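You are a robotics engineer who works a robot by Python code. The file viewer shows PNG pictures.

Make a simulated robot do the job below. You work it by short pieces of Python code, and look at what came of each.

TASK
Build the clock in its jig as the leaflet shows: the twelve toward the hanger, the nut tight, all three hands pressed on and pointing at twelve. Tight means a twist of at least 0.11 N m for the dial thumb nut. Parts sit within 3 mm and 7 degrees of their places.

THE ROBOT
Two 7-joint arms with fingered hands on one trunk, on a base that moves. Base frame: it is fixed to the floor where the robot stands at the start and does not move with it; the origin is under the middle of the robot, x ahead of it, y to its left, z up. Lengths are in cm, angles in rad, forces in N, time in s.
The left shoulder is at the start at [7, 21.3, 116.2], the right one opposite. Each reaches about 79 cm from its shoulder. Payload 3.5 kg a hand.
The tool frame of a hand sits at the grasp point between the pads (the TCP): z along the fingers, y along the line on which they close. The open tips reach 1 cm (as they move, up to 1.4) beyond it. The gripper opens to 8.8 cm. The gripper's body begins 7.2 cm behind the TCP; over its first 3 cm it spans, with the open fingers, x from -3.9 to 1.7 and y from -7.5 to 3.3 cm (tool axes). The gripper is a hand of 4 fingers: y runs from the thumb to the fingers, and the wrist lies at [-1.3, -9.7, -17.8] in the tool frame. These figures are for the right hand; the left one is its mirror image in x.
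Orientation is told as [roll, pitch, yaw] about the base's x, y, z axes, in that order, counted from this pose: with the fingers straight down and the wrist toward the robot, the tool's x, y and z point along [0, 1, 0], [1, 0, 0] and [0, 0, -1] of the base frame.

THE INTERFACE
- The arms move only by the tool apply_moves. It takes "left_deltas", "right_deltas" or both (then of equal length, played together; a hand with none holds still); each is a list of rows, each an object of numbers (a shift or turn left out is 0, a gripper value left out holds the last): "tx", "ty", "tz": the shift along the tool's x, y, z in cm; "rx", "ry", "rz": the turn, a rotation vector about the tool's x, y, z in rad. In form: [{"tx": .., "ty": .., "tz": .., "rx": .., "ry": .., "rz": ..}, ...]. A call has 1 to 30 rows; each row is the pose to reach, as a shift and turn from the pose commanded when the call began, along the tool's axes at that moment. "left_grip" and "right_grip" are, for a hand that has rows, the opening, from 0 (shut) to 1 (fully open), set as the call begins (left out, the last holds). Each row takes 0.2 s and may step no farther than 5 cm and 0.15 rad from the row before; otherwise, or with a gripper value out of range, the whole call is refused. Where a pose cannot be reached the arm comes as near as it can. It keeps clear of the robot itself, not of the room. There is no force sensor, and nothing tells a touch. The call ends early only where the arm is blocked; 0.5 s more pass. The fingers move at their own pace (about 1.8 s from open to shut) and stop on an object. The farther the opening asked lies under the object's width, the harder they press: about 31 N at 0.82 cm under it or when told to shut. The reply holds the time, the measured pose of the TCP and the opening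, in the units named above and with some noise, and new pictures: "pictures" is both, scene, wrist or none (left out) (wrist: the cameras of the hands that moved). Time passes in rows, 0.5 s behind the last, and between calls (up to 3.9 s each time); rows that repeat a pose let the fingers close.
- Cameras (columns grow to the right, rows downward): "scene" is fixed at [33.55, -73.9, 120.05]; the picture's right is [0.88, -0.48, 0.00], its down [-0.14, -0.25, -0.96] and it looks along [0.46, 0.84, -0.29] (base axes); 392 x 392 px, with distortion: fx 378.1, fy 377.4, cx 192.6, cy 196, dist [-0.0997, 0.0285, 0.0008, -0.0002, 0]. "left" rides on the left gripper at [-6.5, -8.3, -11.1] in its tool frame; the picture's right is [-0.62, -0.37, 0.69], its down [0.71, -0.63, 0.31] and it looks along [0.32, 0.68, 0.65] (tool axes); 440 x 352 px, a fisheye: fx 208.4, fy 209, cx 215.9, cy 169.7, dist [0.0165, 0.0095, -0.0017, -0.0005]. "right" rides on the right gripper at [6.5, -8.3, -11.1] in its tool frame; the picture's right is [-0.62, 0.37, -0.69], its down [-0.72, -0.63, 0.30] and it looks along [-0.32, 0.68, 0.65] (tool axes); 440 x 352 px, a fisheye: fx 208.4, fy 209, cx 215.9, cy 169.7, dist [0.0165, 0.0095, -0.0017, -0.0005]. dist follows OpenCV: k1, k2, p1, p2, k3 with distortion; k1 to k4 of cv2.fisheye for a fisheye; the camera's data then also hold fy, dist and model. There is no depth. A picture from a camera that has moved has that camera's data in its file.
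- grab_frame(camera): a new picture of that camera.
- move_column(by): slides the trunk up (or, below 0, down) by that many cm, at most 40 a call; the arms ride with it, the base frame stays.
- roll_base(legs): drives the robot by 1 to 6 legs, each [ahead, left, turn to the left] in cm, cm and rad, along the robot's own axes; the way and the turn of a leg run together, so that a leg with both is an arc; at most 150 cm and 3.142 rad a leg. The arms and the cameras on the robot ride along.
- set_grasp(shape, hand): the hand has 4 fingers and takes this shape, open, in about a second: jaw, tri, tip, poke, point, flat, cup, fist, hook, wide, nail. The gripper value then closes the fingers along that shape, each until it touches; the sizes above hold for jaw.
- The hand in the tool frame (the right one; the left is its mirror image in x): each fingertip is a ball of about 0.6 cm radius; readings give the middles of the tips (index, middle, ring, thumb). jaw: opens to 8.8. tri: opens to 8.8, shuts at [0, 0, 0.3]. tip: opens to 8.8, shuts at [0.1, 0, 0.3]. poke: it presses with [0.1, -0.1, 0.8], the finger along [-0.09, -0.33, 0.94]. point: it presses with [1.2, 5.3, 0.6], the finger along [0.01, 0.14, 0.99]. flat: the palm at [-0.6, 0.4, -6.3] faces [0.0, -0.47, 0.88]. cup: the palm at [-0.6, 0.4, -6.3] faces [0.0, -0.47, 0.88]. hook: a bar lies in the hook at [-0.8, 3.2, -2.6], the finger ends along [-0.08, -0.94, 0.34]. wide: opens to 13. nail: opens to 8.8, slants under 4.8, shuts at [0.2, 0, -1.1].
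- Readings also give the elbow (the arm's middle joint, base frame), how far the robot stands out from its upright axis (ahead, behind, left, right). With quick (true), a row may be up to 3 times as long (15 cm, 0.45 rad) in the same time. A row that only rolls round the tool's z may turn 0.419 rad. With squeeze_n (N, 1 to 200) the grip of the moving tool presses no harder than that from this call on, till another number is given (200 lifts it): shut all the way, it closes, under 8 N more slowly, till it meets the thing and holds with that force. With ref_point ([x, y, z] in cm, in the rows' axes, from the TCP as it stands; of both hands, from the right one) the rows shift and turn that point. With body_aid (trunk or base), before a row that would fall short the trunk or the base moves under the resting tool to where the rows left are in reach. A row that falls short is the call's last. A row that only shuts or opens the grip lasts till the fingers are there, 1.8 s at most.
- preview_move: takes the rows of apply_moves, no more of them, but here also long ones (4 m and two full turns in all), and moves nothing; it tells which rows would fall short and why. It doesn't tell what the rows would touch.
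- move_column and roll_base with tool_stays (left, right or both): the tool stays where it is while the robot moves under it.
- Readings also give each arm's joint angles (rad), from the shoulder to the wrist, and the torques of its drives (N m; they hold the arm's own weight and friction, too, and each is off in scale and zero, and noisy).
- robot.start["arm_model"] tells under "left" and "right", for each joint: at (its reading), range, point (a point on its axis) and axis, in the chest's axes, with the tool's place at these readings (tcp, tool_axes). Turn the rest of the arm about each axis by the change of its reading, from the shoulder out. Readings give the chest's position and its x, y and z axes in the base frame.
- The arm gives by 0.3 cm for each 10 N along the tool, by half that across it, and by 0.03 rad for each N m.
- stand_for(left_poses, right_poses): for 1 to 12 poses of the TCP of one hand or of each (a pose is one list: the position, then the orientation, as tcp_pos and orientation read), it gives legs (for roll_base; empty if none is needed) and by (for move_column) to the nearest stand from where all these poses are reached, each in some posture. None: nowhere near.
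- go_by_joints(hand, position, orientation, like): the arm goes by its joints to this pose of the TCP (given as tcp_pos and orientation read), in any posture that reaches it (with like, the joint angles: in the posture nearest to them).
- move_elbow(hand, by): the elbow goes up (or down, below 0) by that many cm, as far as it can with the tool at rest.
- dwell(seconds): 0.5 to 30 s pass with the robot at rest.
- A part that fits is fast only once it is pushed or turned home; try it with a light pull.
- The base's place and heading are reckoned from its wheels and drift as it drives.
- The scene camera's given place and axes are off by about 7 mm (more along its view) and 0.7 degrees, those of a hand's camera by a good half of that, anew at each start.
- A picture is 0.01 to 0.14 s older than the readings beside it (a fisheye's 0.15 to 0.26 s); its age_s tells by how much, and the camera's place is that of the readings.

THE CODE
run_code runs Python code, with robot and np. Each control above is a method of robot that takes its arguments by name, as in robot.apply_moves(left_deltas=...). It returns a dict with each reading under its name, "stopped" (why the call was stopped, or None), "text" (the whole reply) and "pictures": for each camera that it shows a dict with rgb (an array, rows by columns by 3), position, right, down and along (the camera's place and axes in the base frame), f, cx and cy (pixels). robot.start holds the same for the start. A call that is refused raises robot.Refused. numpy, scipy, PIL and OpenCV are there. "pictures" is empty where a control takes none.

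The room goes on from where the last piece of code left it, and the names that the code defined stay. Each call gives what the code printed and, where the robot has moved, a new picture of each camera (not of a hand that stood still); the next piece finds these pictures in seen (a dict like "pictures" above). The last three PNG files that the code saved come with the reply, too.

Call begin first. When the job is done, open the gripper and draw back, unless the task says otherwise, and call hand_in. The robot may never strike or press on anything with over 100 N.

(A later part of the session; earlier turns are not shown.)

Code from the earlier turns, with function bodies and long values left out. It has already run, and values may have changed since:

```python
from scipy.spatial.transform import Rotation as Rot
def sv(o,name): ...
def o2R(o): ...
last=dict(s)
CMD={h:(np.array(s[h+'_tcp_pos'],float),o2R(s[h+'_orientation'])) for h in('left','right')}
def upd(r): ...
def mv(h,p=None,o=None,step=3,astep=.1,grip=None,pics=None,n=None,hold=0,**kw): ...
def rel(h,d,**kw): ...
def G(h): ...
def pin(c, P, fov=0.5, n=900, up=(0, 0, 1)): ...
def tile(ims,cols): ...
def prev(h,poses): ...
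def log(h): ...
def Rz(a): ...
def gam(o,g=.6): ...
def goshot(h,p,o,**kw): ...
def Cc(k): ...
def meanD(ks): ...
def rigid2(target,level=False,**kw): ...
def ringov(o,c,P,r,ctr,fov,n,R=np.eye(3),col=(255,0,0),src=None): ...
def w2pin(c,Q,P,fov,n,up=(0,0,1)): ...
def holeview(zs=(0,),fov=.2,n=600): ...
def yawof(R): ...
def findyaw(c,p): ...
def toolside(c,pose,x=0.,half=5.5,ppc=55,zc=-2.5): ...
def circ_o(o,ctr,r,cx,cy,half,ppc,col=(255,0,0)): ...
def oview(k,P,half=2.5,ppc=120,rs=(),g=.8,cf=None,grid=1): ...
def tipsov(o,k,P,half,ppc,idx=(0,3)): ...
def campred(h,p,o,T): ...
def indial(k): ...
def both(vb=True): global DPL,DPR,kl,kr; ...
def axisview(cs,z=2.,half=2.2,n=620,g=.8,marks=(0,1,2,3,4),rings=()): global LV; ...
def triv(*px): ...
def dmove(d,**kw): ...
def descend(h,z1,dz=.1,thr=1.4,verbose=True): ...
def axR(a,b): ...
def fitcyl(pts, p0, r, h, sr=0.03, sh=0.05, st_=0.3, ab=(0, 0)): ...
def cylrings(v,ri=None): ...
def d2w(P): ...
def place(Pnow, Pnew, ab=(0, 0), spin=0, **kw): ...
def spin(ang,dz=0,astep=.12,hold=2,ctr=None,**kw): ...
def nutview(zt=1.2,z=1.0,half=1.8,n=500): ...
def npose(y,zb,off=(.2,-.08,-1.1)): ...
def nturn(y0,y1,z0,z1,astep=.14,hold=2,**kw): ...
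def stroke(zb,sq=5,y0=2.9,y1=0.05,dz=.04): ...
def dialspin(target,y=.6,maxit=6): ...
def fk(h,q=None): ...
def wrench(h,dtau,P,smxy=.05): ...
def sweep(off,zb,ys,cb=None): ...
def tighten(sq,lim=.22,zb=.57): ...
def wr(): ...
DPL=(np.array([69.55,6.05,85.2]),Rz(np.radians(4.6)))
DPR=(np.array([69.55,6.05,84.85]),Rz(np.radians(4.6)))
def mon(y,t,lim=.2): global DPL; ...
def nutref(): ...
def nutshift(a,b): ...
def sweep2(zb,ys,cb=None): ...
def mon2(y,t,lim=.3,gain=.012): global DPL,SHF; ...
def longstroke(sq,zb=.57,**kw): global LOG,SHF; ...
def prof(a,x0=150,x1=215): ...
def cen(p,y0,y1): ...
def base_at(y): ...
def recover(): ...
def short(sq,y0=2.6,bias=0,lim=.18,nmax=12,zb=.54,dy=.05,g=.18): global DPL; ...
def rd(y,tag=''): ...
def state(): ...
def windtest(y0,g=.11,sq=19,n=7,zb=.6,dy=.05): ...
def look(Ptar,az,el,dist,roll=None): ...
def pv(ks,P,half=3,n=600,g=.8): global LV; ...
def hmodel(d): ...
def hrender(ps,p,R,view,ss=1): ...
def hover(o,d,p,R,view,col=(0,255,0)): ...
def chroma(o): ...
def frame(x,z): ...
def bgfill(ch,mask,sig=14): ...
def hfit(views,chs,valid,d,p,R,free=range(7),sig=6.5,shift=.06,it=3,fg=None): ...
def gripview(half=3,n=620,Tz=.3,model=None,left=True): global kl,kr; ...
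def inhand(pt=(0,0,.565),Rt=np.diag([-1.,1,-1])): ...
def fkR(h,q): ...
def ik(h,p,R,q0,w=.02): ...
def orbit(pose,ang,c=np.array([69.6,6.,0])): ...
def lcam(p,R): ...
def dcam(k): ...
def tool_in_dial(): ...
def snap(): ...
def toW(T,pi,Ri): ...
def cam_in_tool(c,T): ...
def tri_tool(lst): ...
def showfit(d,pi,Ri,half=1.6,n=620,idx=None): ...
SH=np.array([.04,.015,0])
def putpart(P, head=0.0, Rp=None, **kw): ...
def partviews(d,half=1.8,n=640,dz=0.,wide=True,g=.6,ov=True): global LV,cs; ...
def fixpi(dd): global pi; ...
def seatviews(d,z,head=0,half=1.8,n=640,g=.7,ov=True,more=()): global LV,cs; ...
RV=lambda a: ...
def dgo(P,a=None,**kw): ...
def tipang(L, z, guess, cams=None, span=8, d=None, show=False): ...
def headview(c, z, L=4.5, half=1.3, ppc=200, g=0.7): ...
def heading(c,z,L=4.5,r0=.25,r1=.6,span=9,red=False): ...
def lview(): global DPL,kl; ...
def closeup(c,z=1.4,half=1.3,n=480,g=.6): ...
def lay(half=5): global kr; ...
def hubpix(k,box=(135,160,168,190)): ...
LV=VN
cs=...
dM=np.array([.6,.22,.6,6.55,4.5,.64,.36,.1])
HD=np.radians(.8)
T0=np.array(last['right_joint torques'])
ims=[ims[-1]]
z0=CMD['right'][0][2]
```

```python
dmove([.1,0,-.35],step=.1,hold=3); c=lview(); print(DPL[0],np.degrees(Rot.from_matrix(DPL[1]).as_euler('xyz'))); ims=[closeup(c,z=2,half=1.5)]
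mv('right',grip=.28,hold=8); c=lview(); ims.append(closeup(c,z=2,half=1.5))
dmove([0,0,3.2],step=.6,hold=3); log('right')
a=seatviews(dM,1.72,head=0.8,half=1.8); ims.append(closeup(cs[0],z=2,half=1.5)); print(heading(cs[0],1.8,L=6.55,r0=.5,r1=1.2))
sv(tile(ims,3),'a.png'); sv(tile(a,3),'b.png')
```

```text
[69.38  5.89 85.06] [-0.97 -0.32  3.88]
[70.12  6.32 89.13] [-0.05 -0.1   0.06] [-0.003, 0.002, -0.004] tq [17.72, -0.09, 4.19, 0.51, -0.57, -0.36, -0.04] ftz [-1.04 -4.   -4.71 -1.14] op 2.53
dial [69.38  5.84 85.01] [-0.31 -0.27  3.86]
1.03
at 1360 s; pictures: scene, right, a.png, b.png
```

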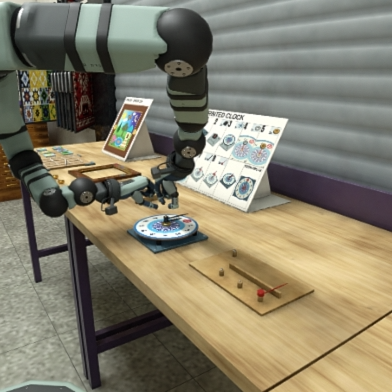

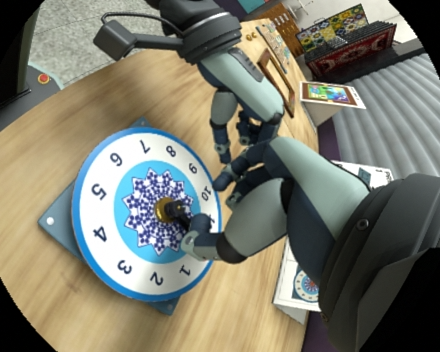

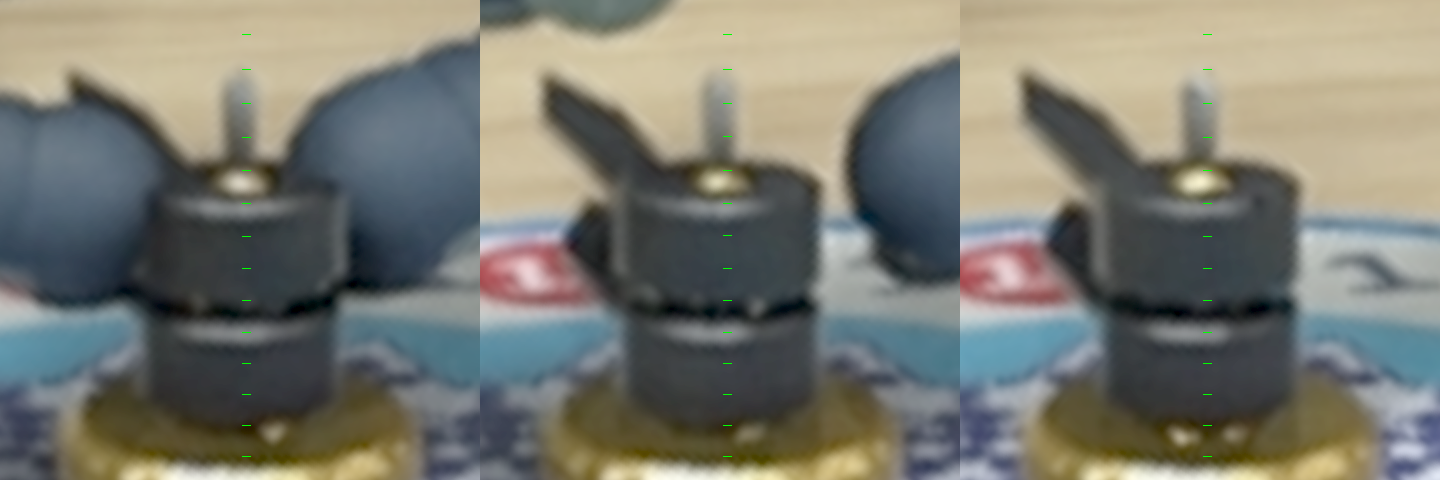

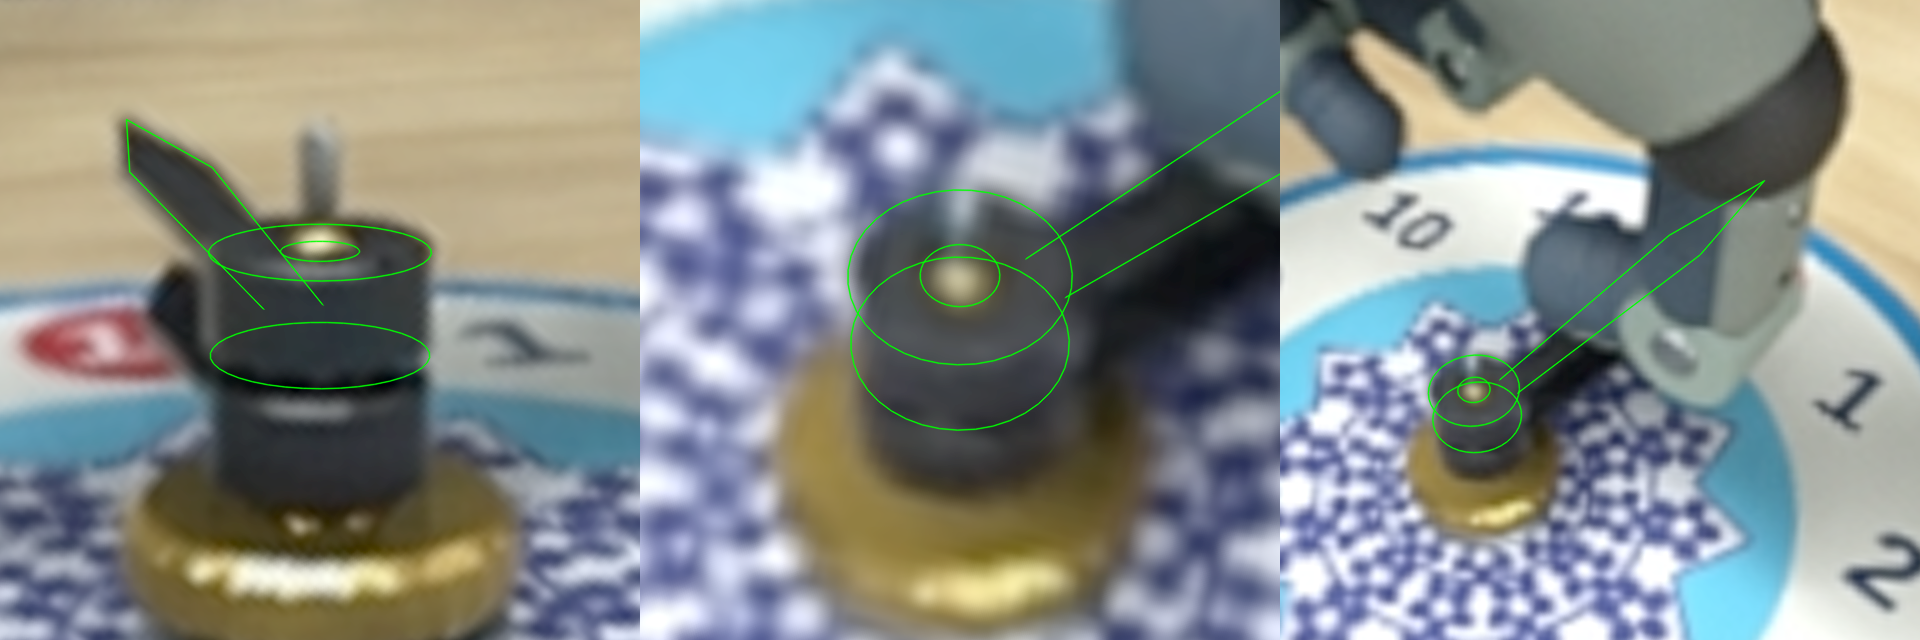

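```python
dmove([0,0,2.5],step=1)
upd(robot.set_grasp(shape='tip',hand='right')); mv('right',grip=.28,hold=6)
dgo([SH[0]+.08,SH[1],4.2],np.pi/2-.1,step=.8,hold=3); cs=both(vb=False); print(tool_in_dial()[0],np.array(last['right_fingertips'])[[0,3]].tolist())
dgo([SH[0]+.08,SH[1]+.05,2.4],step=.4,hold=3); cs=both(vb=False); print(tool_in_dial()[0]); ims=[closeup(cs[0],z=2,half=2.2)]
mv('right',grip=0,hold=9,squeeze_n=2.5); c=lview(); ims.append(closeup(c,z=2,half=1.5)); print(DPL[0],np.array(last['right_fingertips'])[[0,3]].tolist()); zz=DPL[0][2]; up=0
for i in range(4):
    dmove([0,0,.12],hold=3); up+=.12; c=lview(); ims.append(closeup(c,z=2,half=1.5)); print(DPL[0],np.degrees(Rot.from_matrix(DPL[1]).as_euler('xyz')),last['right_opening'])
    if DPL[0][2]>zz+.17: break
dmove([0,0,-up],step=.1,hold=3); c=lview(); print(DPL[0],np.degrees(Rot.from_matrix(DPL[1]).as_euler('xyz')))
mv('right',grip=.28,hold=8); dmove([0,0,3.2],step=.6,hold=3)
c=lview(); ims.append(closeup(c,z=2,half=1.5)); print(DPL[0],np.degrees(Rot.from_matrix(DPL[1]).as_euler('xyz')),heading(c,1.8,L=6.55,r0=.5,r1=1.2))
sv(tile(ims,4),'a.png')
```

```text
[ 0.14 -0.07  4.21] [[0.03, 1.79, 0.42], [0.0, -1.89, 0.36]]
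[0.06 0.06 2.48]
[69.41  5.84 85.03] [[0.07, 0.97, 0.37], [-0.03, -1.19, 0.29]]
[69.39  5.83 85.05] [-0.3  -0.69  4.35] 0.54
[69.37  5.89 85.11] [-1.46 -0.35  3.86] 0.49
[69.42  5.85 85.17] [-1.65 -0.73  4.84] 0.49
[69.38  5.87 85.26] [-1.9  -1.6   4.69] 0.57
[69.4   5.88 85.05] [-0.66 -0.33  3.87]
[69.4   5.86 85.03] [-0.31 -0.32  3.86] 1.0
at 1382 s; pictures: scene, right, a.png
```

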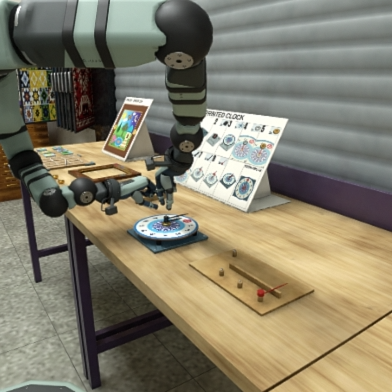

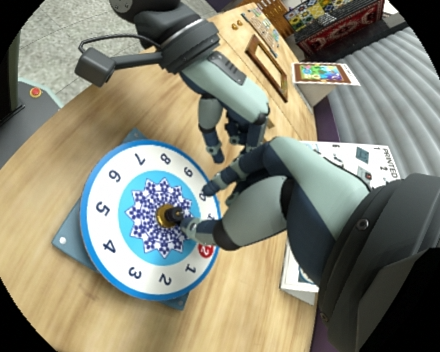

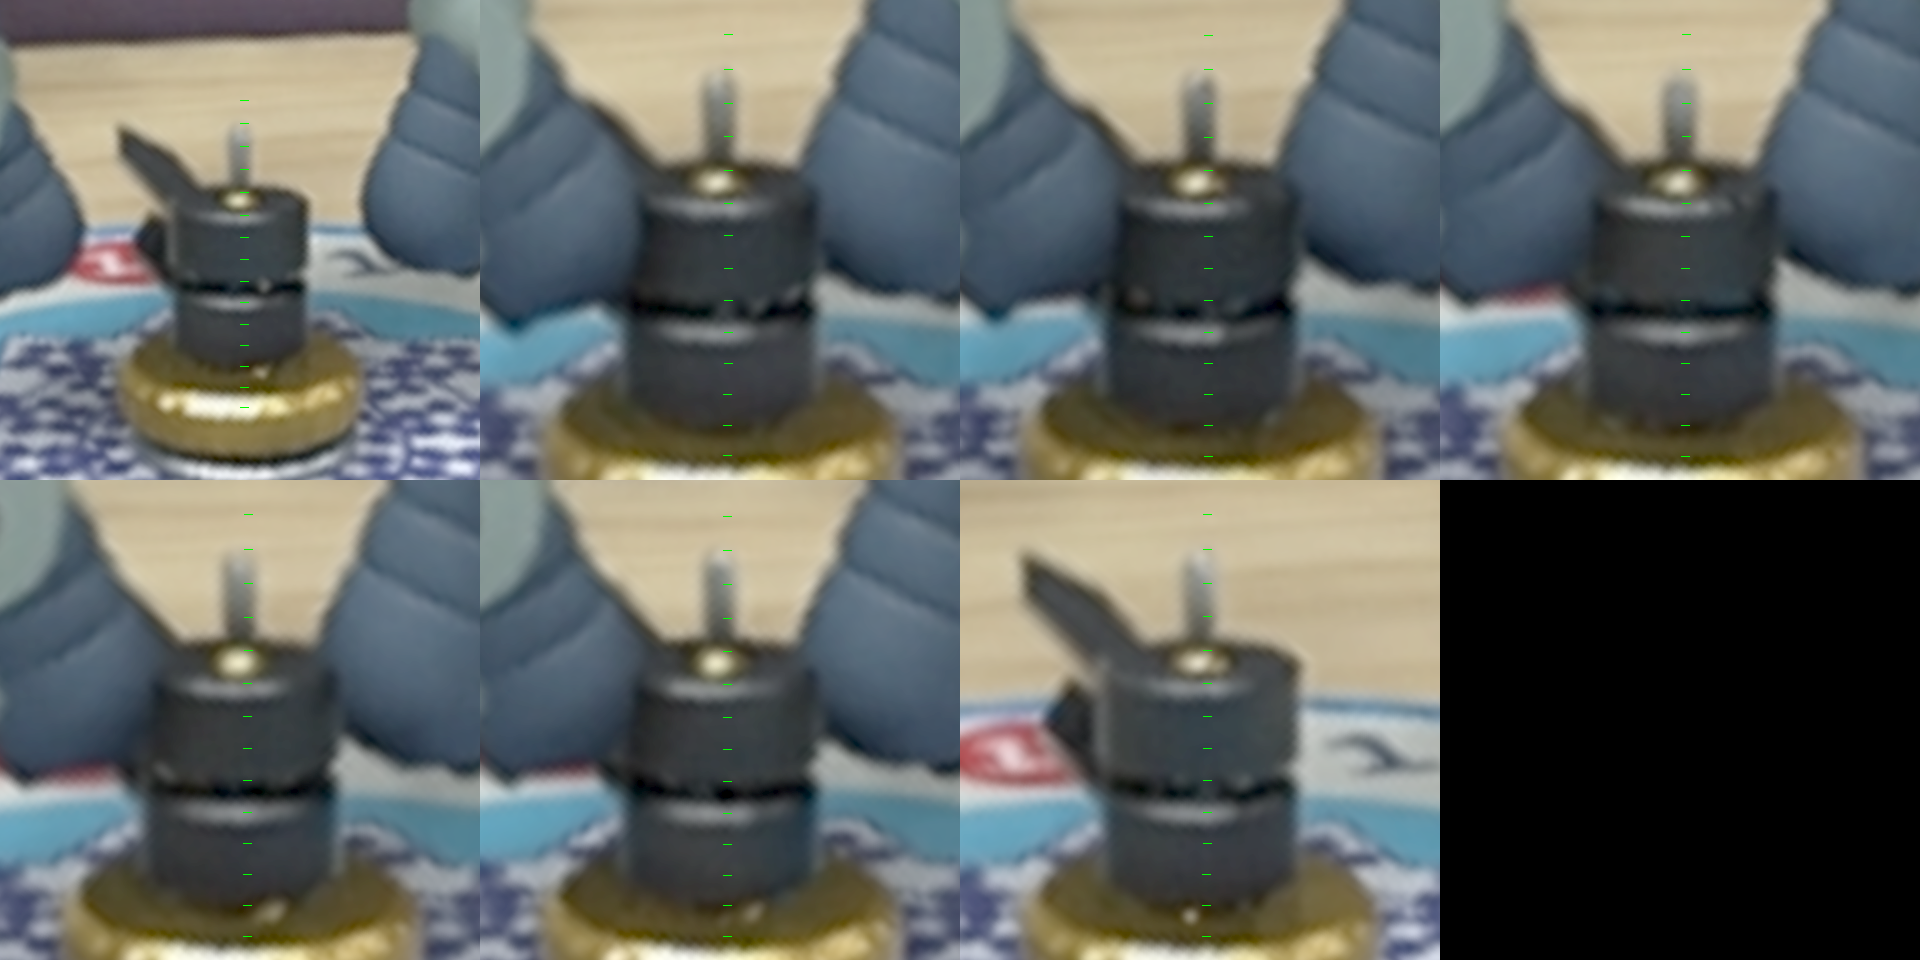

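```python
mv('right',[70,0,92],[0,0,1.65],step=2)
Ps=np.array([74,-28.6,84.]); ksx=[]
for p in [(77,-23.5,89),(73,-30,88.5),(70,-27,88.5),(75,-27,87.5)]:
    k=goshot('right',p,[0,0,1.69])
    if k is not None: ksx.append(k); print(Cc(k)['position'],k['q'])
ims=pv(ksx,Ps,4.6,700,g=1); VS=list(LV)
sv(tile([gam(o,.8) for o in ims],2),'a.png')
```

```text
[ 71.57 -32.71 100.76] [1.635, 0.756, 0.6, 0.927, 0.374, -1.134, -2.548]
[ 67.57 -39.21 100.26] [1.648, 0.86, 0.487, 0.904, 0.314, -1.211, -2.63]
[ 64.57 -36.21 100.26] [1.805, 0.951, 0.44, 1.218, 0.372, -1.011, -2.641]
[ 69.57 -36.21  99.26] [1.595, 0.799, 0.539, 0.883, 0.272, -1.178, -2.55]
at 1390 s; pictures: scene, right, a.png
```

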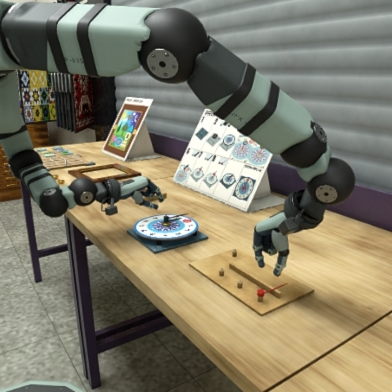

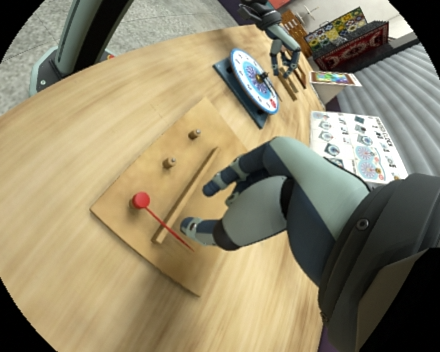

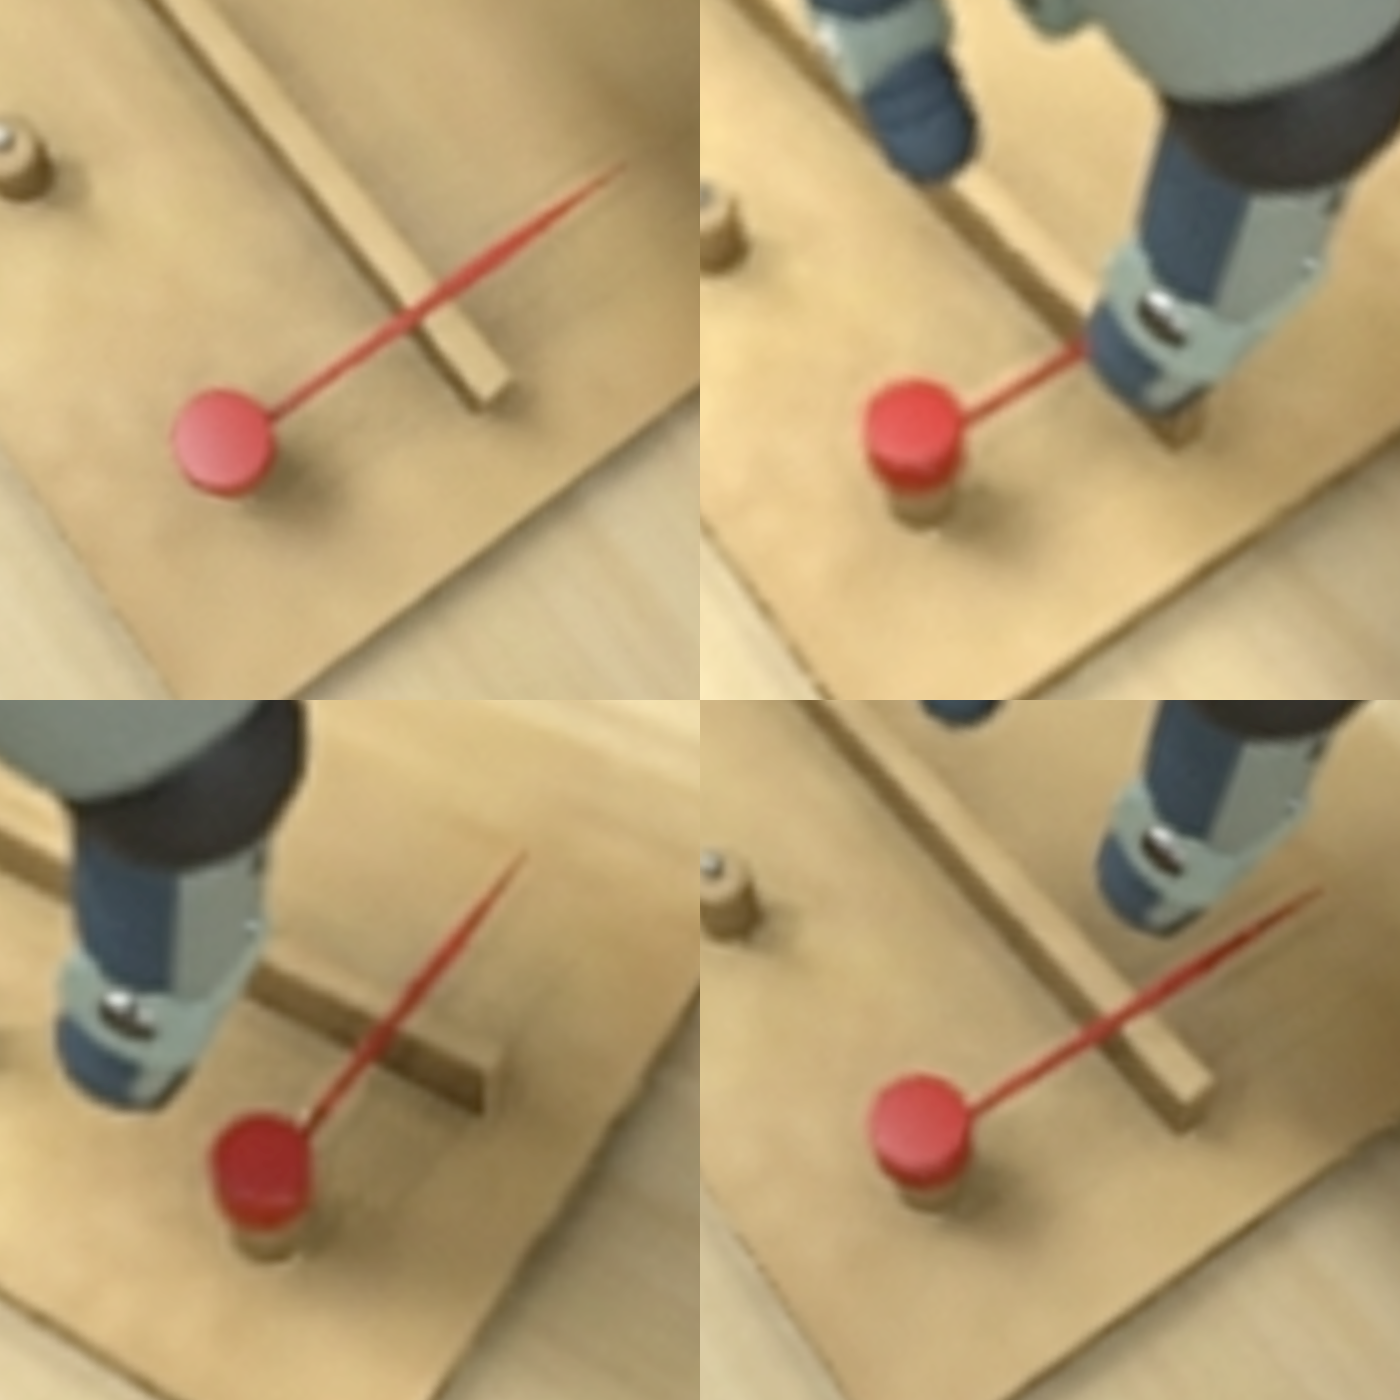

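```python
LV=VS; ht,e=triv((222,439),(213,420),(260,458),(218,422)); print(ht,e)
tp,e=triv((632,162),None,(530,148),(628,187)); hd=np.arctan2(*(tp-ht)[[1,0]]); print(tp,e,np.degrees(hd),np.linalg.norm((tp-ht)[:2]))
dS=np.array([.62,.01,.7,6.7,4.4,.3,.16,.08]); pS=ht-[0,0,.7]; RS=Rz(hd)
mv('right',[72,-28.8,88],[0,0,hd+np.pi/2],step=1.5)
upd(robot.set_grasp(shape='nail',hand='right')); mv('right',grip=.27,hold=7); ft=np.array(last['right_fingertips'])[[0,3]]; print(ft.tolist(),last['right_opening'])
Rn=o2R([0,0,hd+np.pi/2]); pn=np.r_[(ht-Rn@[.28,-.05,0])[:2],pS[2]-.45]
mv('right',pn+[0,0,1.6],Rn,step=.8,hold=3); a=gripview(half=3,Tz=-.5,model=(dS,pS,RS),left=False); log('right')
mv('right',pn,step=.4,hold=4); log('right')
b=gripview(half=3,Tz=-.5,model=(dS,pS,RS),left=False); sc=G('scene')
sv(tile(a+b+[pin(sc,ht+[0,0,0],.13,620)],3),'a.png')
```

```text
[ 71.94 -28.8   84.15] [0.5, 0.7, 0.6, 0.8]
[ 78.87 -28.15  83.64] [0.4, 0.4, 0.8] 5.377558865917 6.955279629196268
[[0.14, 1.84, -1.02], [0.13, -1.79, -1.2]] 2.34
[ 72.22 -28.73  84.6 ] [-0.18 -0.13  0.04] [-0.001, 0.002, -0.002] tq [15.57, 0.23, 2.06, -3.61, -0.33, -0.43, -0.07] ftz [-1.02 -3.87 -4.56 -1.2 ] op 2.34
[ 72.22 -28.73  83.  ] [ 0.   -0.13  0.11] [0.001, 0.0, -0.002] tq [15.92, 0.31, 1.79, -3.83, -0.27, -0.49, -0.05] ftz [-1.02 -3.87 -4.56 -1.2 ] op 2.34
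at 1399 s; pictures: scene, right, a.png
```

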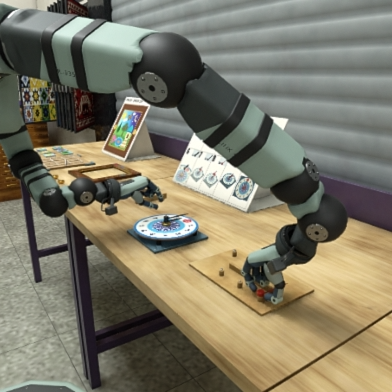

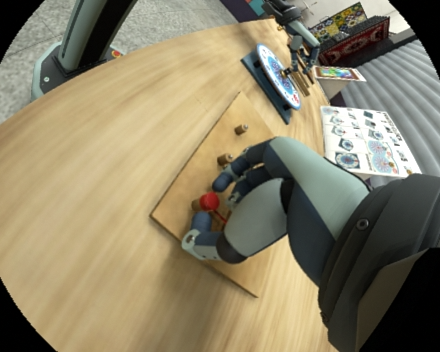

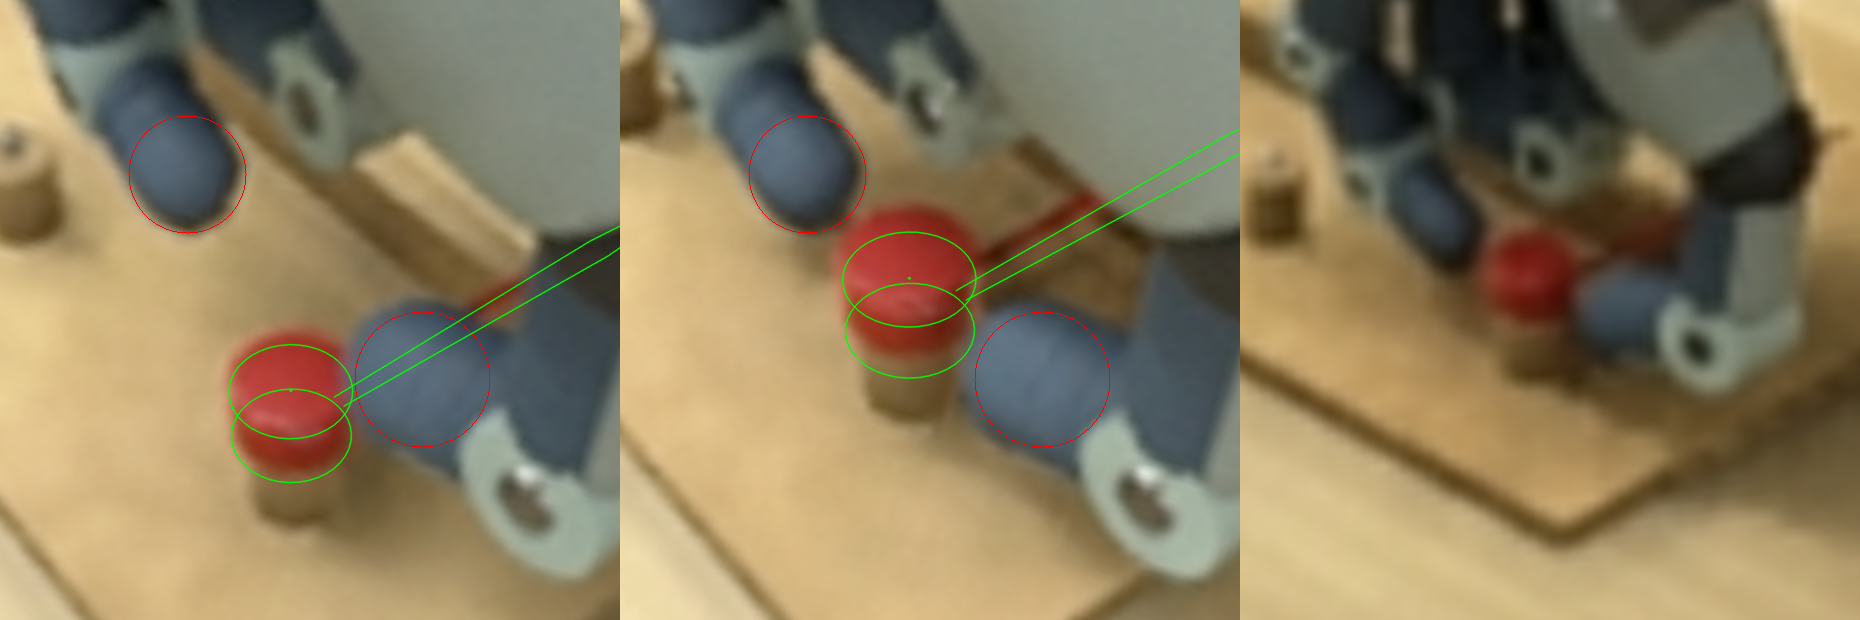

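```python
rel('right',[0,0,.27],hold=3); pS=pS+[0,0,.3]; a=gripview(half=3,Tz=-.5,model=(dS,pS,RS),left=False)
mv('right',grip=0,hold=8,squeeze_n=5); log('right'); print(np.array(last['right_fingertips'])[[0,3]].tolist())
b=gripview(half=3,Tz=-.5,left=False)
T0=np.array(last['right_joint torques'])
rel('right',[0,0,.9],step=.2,hold=1); print(np.array(last['right_joint torques'])-T0)
rel('right',[0,0,1.8],step=.6,hold=3); log('right'); print(np.array(last['right_fingertips'])[[0,3]].tolist())
c_=gripview(half=3,Tz=-.5,left=False); sc=G('scene')
sv(tile(a+b+c_+[pin(sc,ht+[1,0,2],.15,620)],2),'a.png')
```

```text
[ 72.22 -28.73  83.27] [-0.1   0.01  0.2 ] [-0.001, 0.002, -0.002] tq [15.85, 0.65, 1.65, -3.71, -0.19, -0.5, -0.05] ftz [-0.96 -4.51 -5.1  -1.23] op 0.72
[[0.39, 0.78, -0.96], [0.24, -1.27, -1.23]]
[ 0.45 -0.19  0.    0.31  0.01  0.12 -0.01]
[ 72.22 -28.73  85.97] [-0.31 -0.19  0.12] [-0.001, -0.0, -0.002] tq [15.44, -0.92, 2.07, -3.75, -0.27, -0.54, -0.03] ftz [-0.96 -4.81 -5.4  -1.23] op 0.7
[[0.39, 0.78, -0.96], [0.24, -1.27, -1.23]]
at 1406 s; pictures: scene, right, a.png
```

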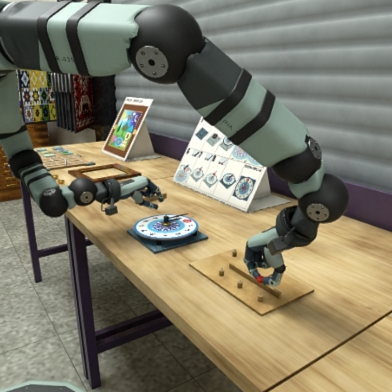

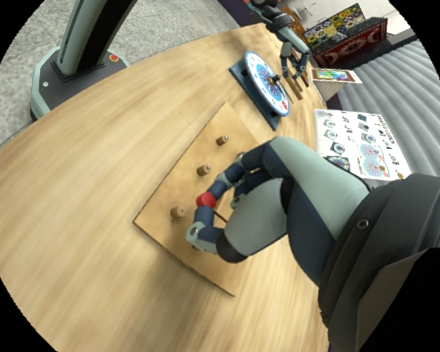

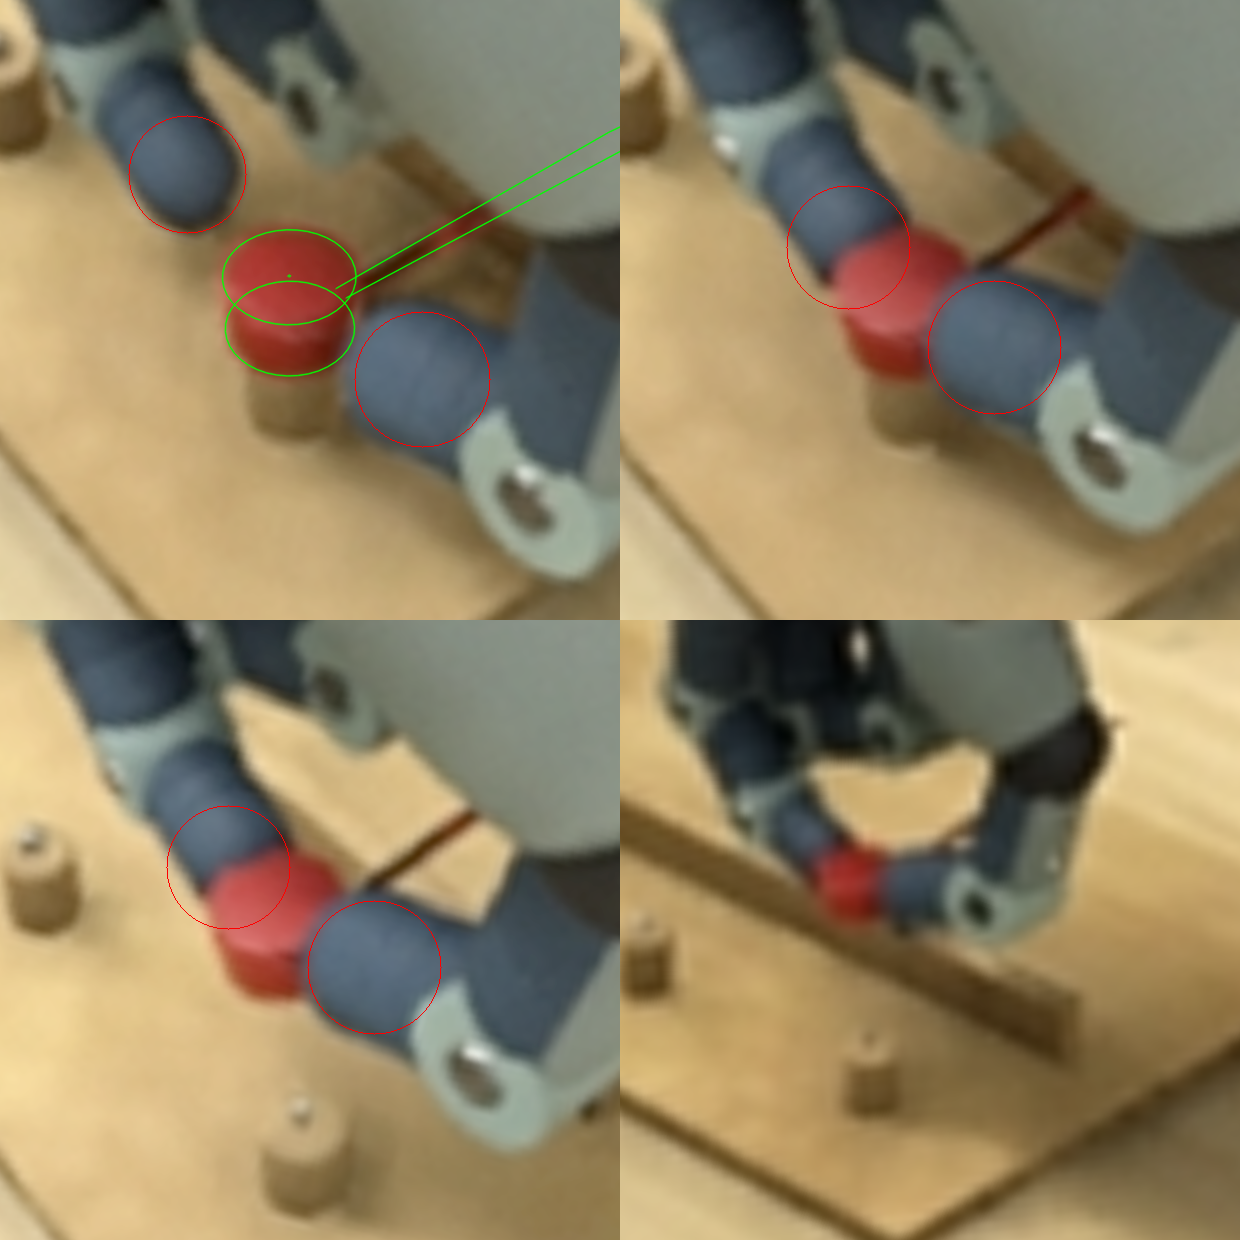

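```python
rel('right',[0,0,3.8],step=1.2)
dgo([.4,0,4.5],np.pi/2,step=1.8,hold=4); log('right')
obs=[]
snap()
for y in (2.25,1.0):
    mv('right',None,[0,0,y],astep=.1,hold=4); snap()
VW=[]; ims=[]
for j in (0,1):
    for cs,T,_,_ in obs:
        P=np.array([1.2,0,4.6]); c=cs[j]; fov=2*np.arctan(4.4/np.linalg.norm(P-c['position'])); VW.append(((c,P,fov,660),T)); ims.append(np.ascontiguousarray(gam(pin(c,P,fov,660),.6)))
sv(tile(ims,3),'a.png')
```

```text
[69.91  6.12 89.24] [-0.16  0.16  0.02] [0.001, 0.004, 0.001] tq [17.25, -0.95, 3.87, -0.82, -0.67, -0.26, -0.06] ftz [-1.01 -4.81 -5.4  -1.19] op 0.6
[0.41 0.16 4.47] [[0.37, 0.73, -1.01], [0.18, -1.22, -1.19]] 0.6
[0.46 0.05 4.46] [[0.31, 0.86, -1.0], [0.34, -1.23, -1.07]] 0.57
[ 0.39 -0.06  4.38] [[0.37, 0.71, -0.95], [0.22, -1.18, -1.19]] 0.56
at 1419 s; pictures: scene, right, a.png
```

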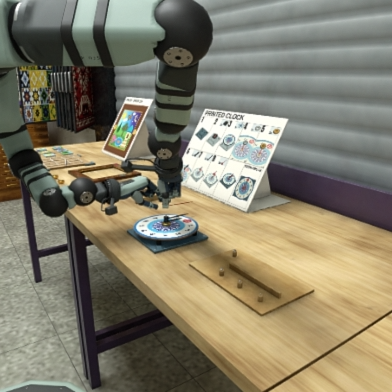

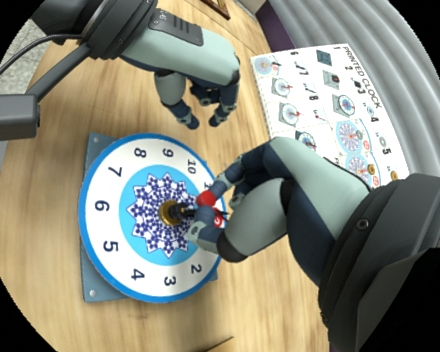

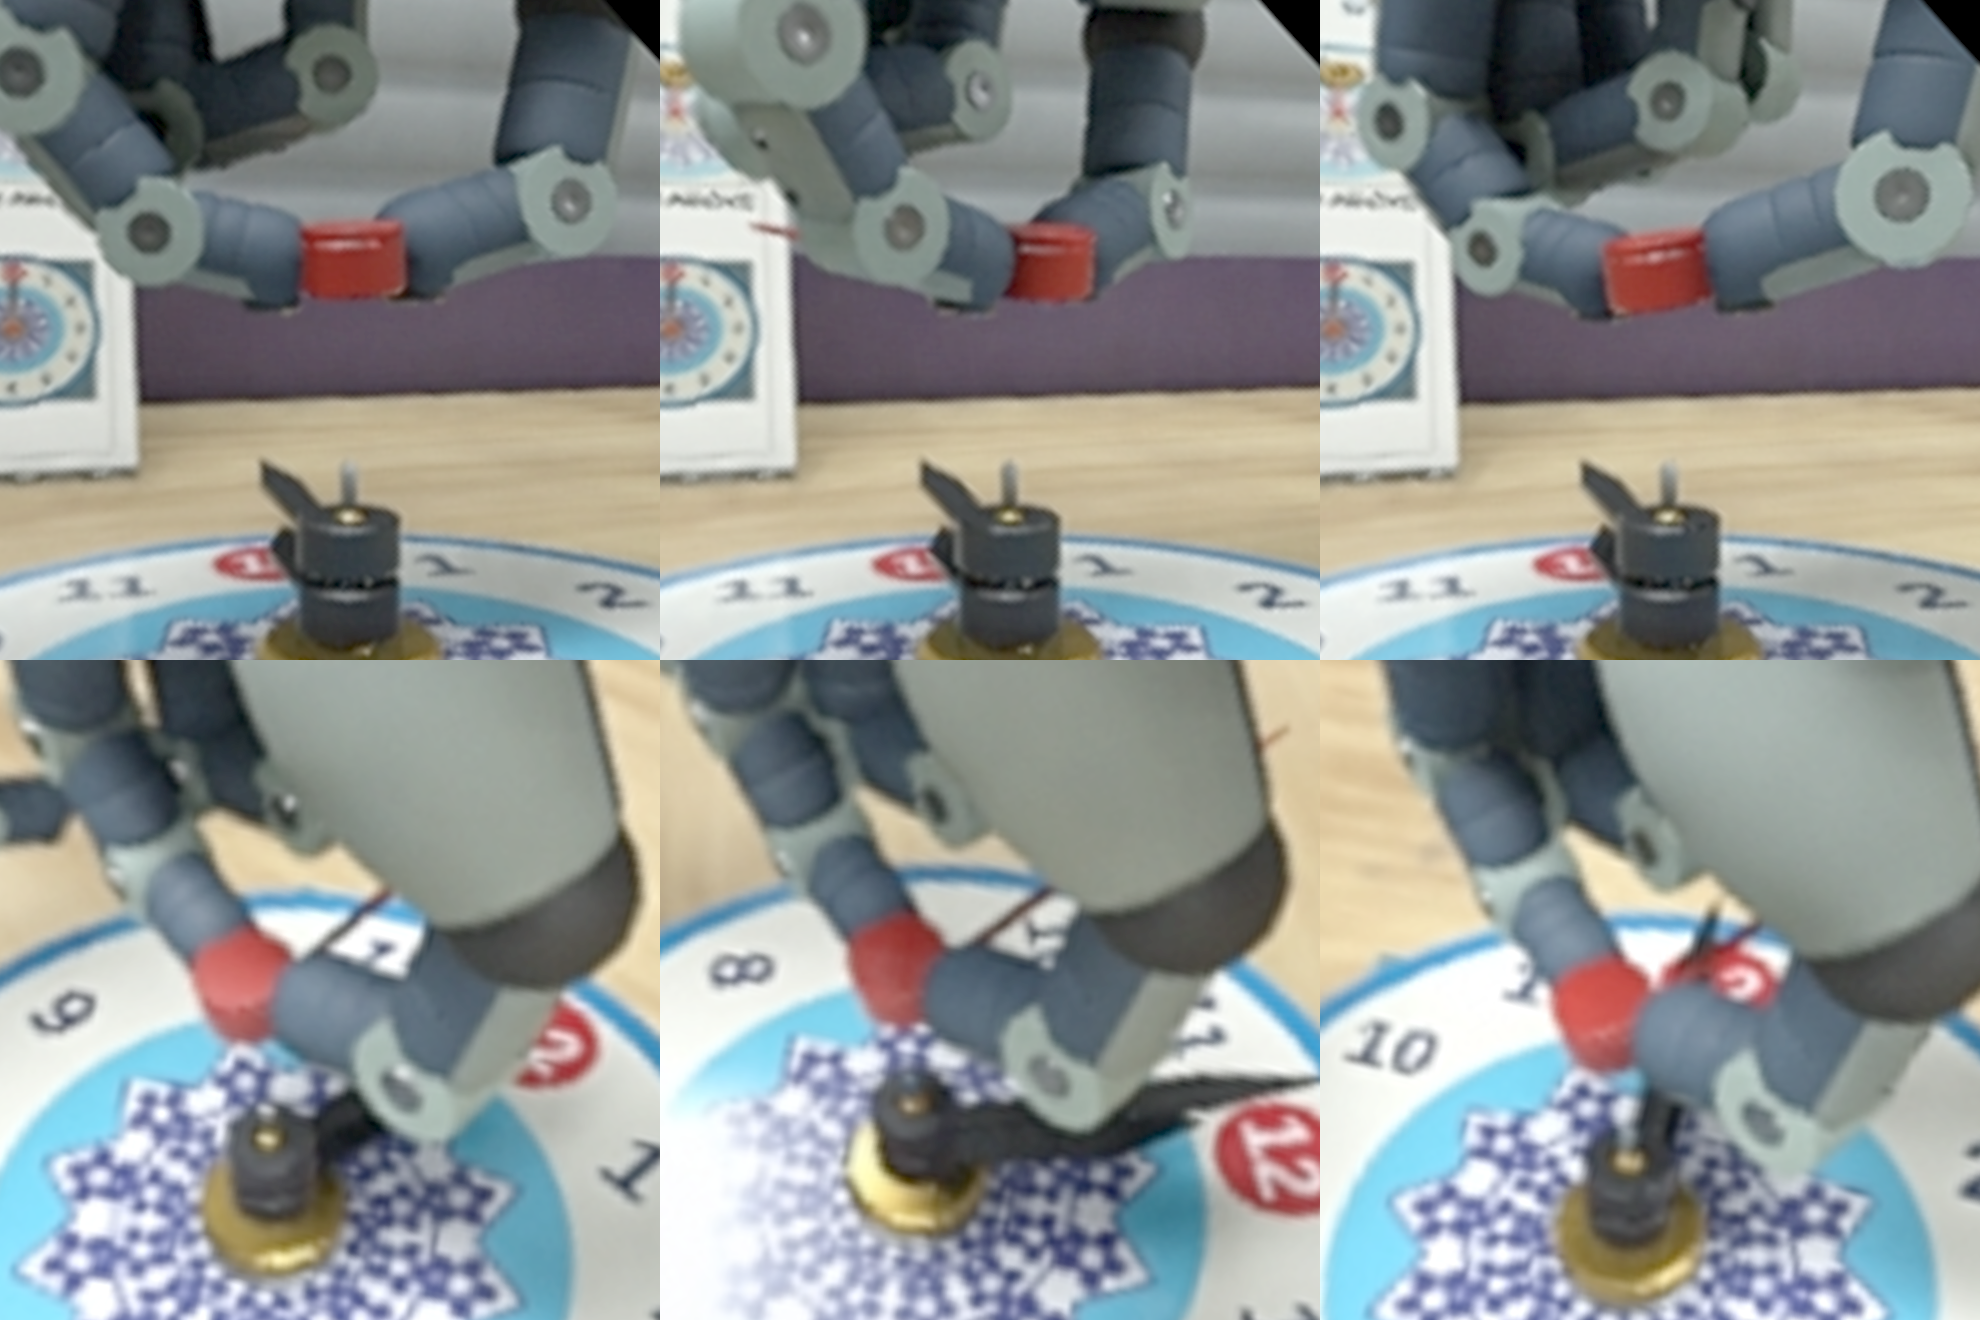

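```python
tip,e=tri_tool([(1,(88,225)),(4,(634,65))]); print(tip,e)
dS=np.array([.62,.01,.75,6.95,4.4,.3,.16,.08])
pi=np.array([.42,-.12,-.58]); x=(tip+[0,0,.04]-pi); print(np.linalg.norm(x)); x/=np.linalg.norm(x); z=np.array([0,0,-1.]); Ri=frame(x,z-x*(x@z)); print(Ri)
sv(tile(showfit(dS,pi,Ri),3),'a.png')
```

```text
[-6.33 -0.54 -1.79] [0.1, 0.1]
6.86133763168035
[[-0.98 -0.06  0.17]
 [-0.06  1.    0.01]
 [-0.17  0.   -0.99]]
at 1419 s; pictures: a.png
```

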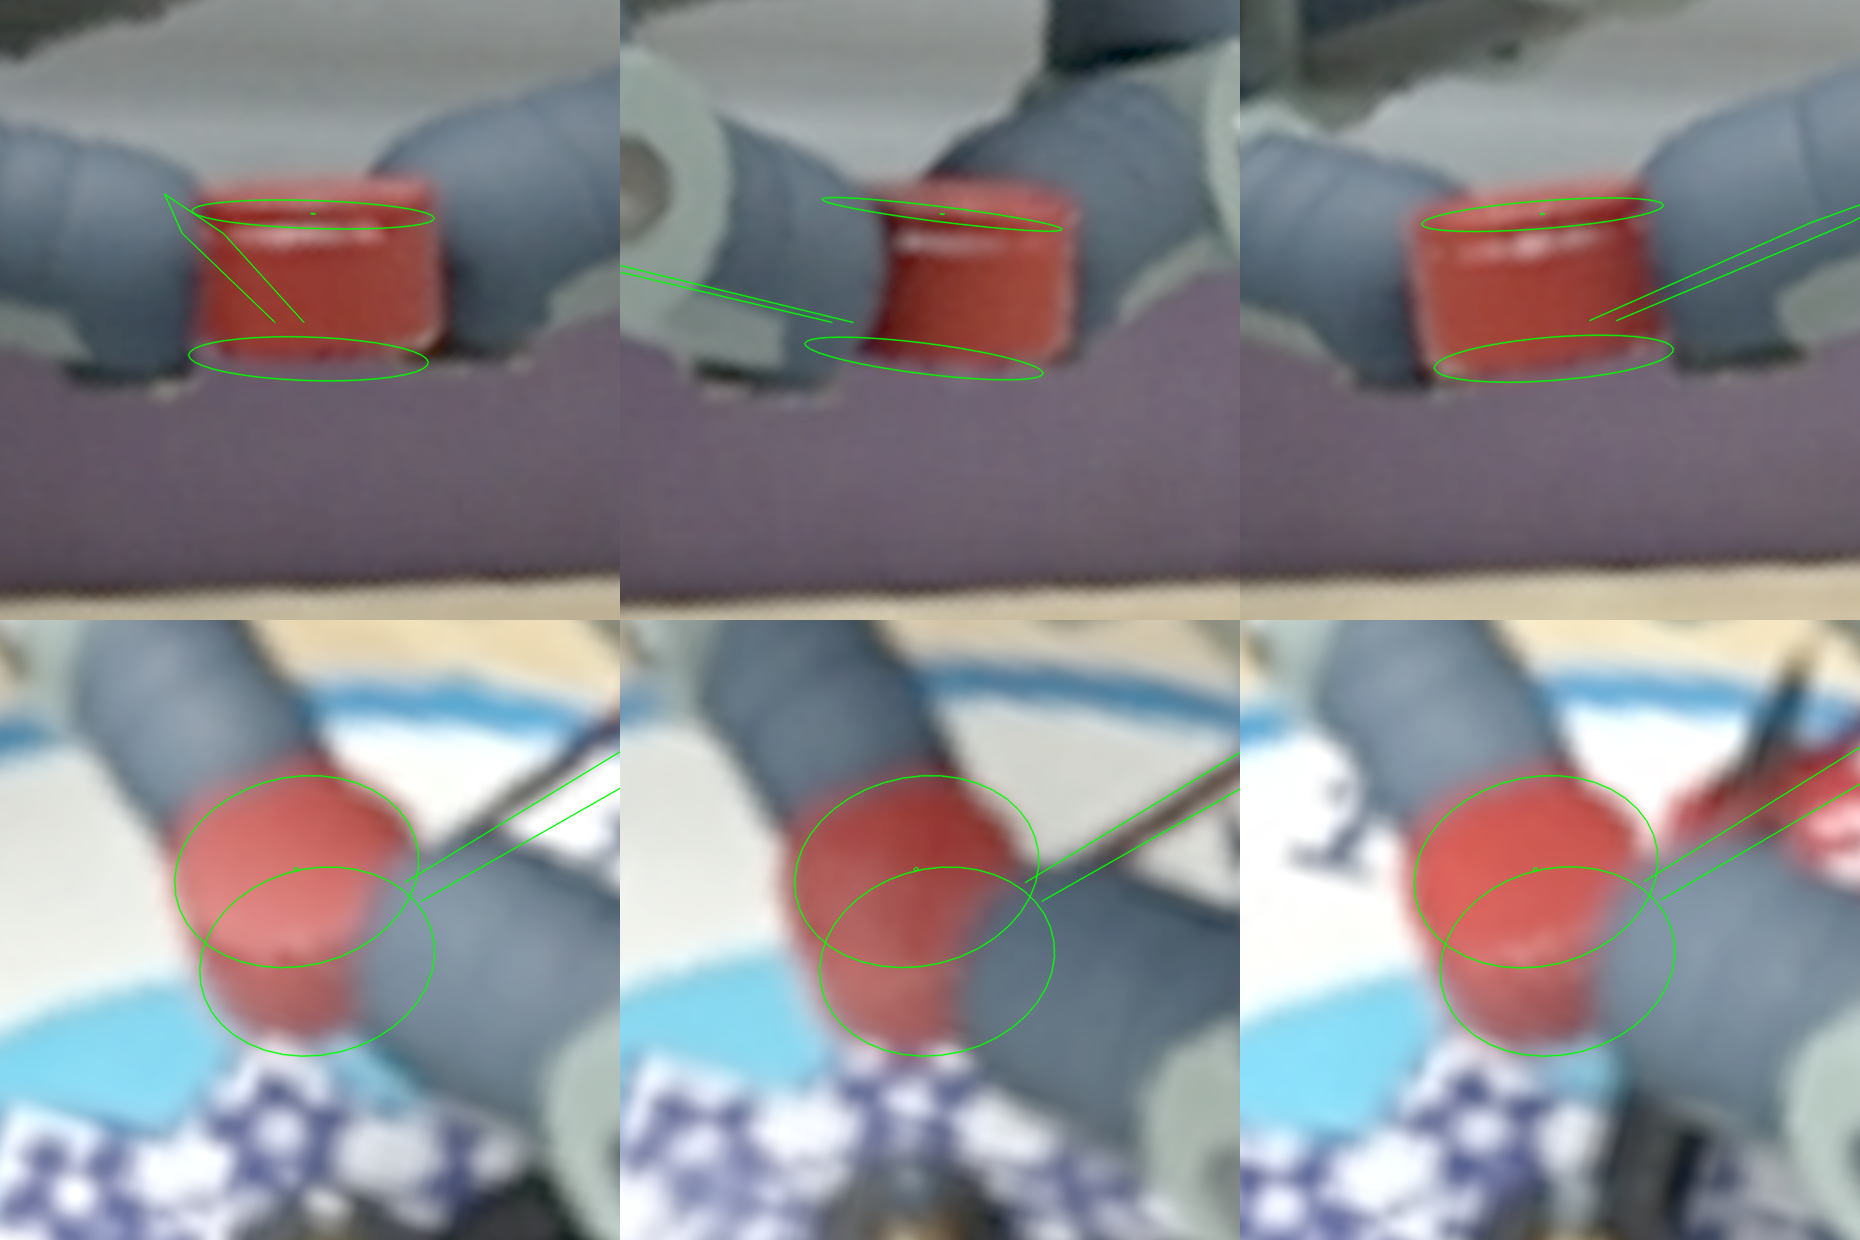

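```python
pi=np.array([.5,-.14,-.67]); x=(tip+[0,.1,.04]-pi); x/=np.linalg.norm(x); Ri=frame(x,z-x*(x@z))@Rot.from_rotvec([-.06,0,0]).as_matrix(); dS[2]=.8
print(prev('right',[(d2w(SH+[0,0,3])-DPR[1]@Rz(HD)@Ri.T@pi,DPR[1]@Rz(HD)@Ri.T)]))
putpart(SH+[0,0,4.7],HD,astep=.08); putpart(SH+[0,0,3.4],HD,step=.4,hold=4); log('right'); print(last['right_joint angles'])
sv(tile(partviews(dS)+partviews(dS,ov=False),3),'a.png')
```

```text
every row is in reach
[69.92  6.42 87.54] [-0.1   0.09 -0.05] [-0.004, 0.004, 0.0] tq [18.99, -0.13, 3.67, -0.9, -0.55, -0.37, -0.05] ftz [-0.95 -4.53 -5.14 -1.19] op 0.55
[1.62, 0.464, 0.794, 1.501, 0.237, -0.578, -1.936]
model: hub [0.07 0.13 3.43] head 0.6 axis [ 0.01 -0.    1.  ] op 0.55 dial [69.41  5.84 85.03] [-0.31 -0.3   3.86]
model: hub [0.07 0.13 3.43] head 0.6 axis [ 0.01 -0.    1.  ] op 0.55 dial [69.41  5.84 85.03] [-0.31 -0.3   3.86]
at 1422 s; pictures: scene, right, a.png
```

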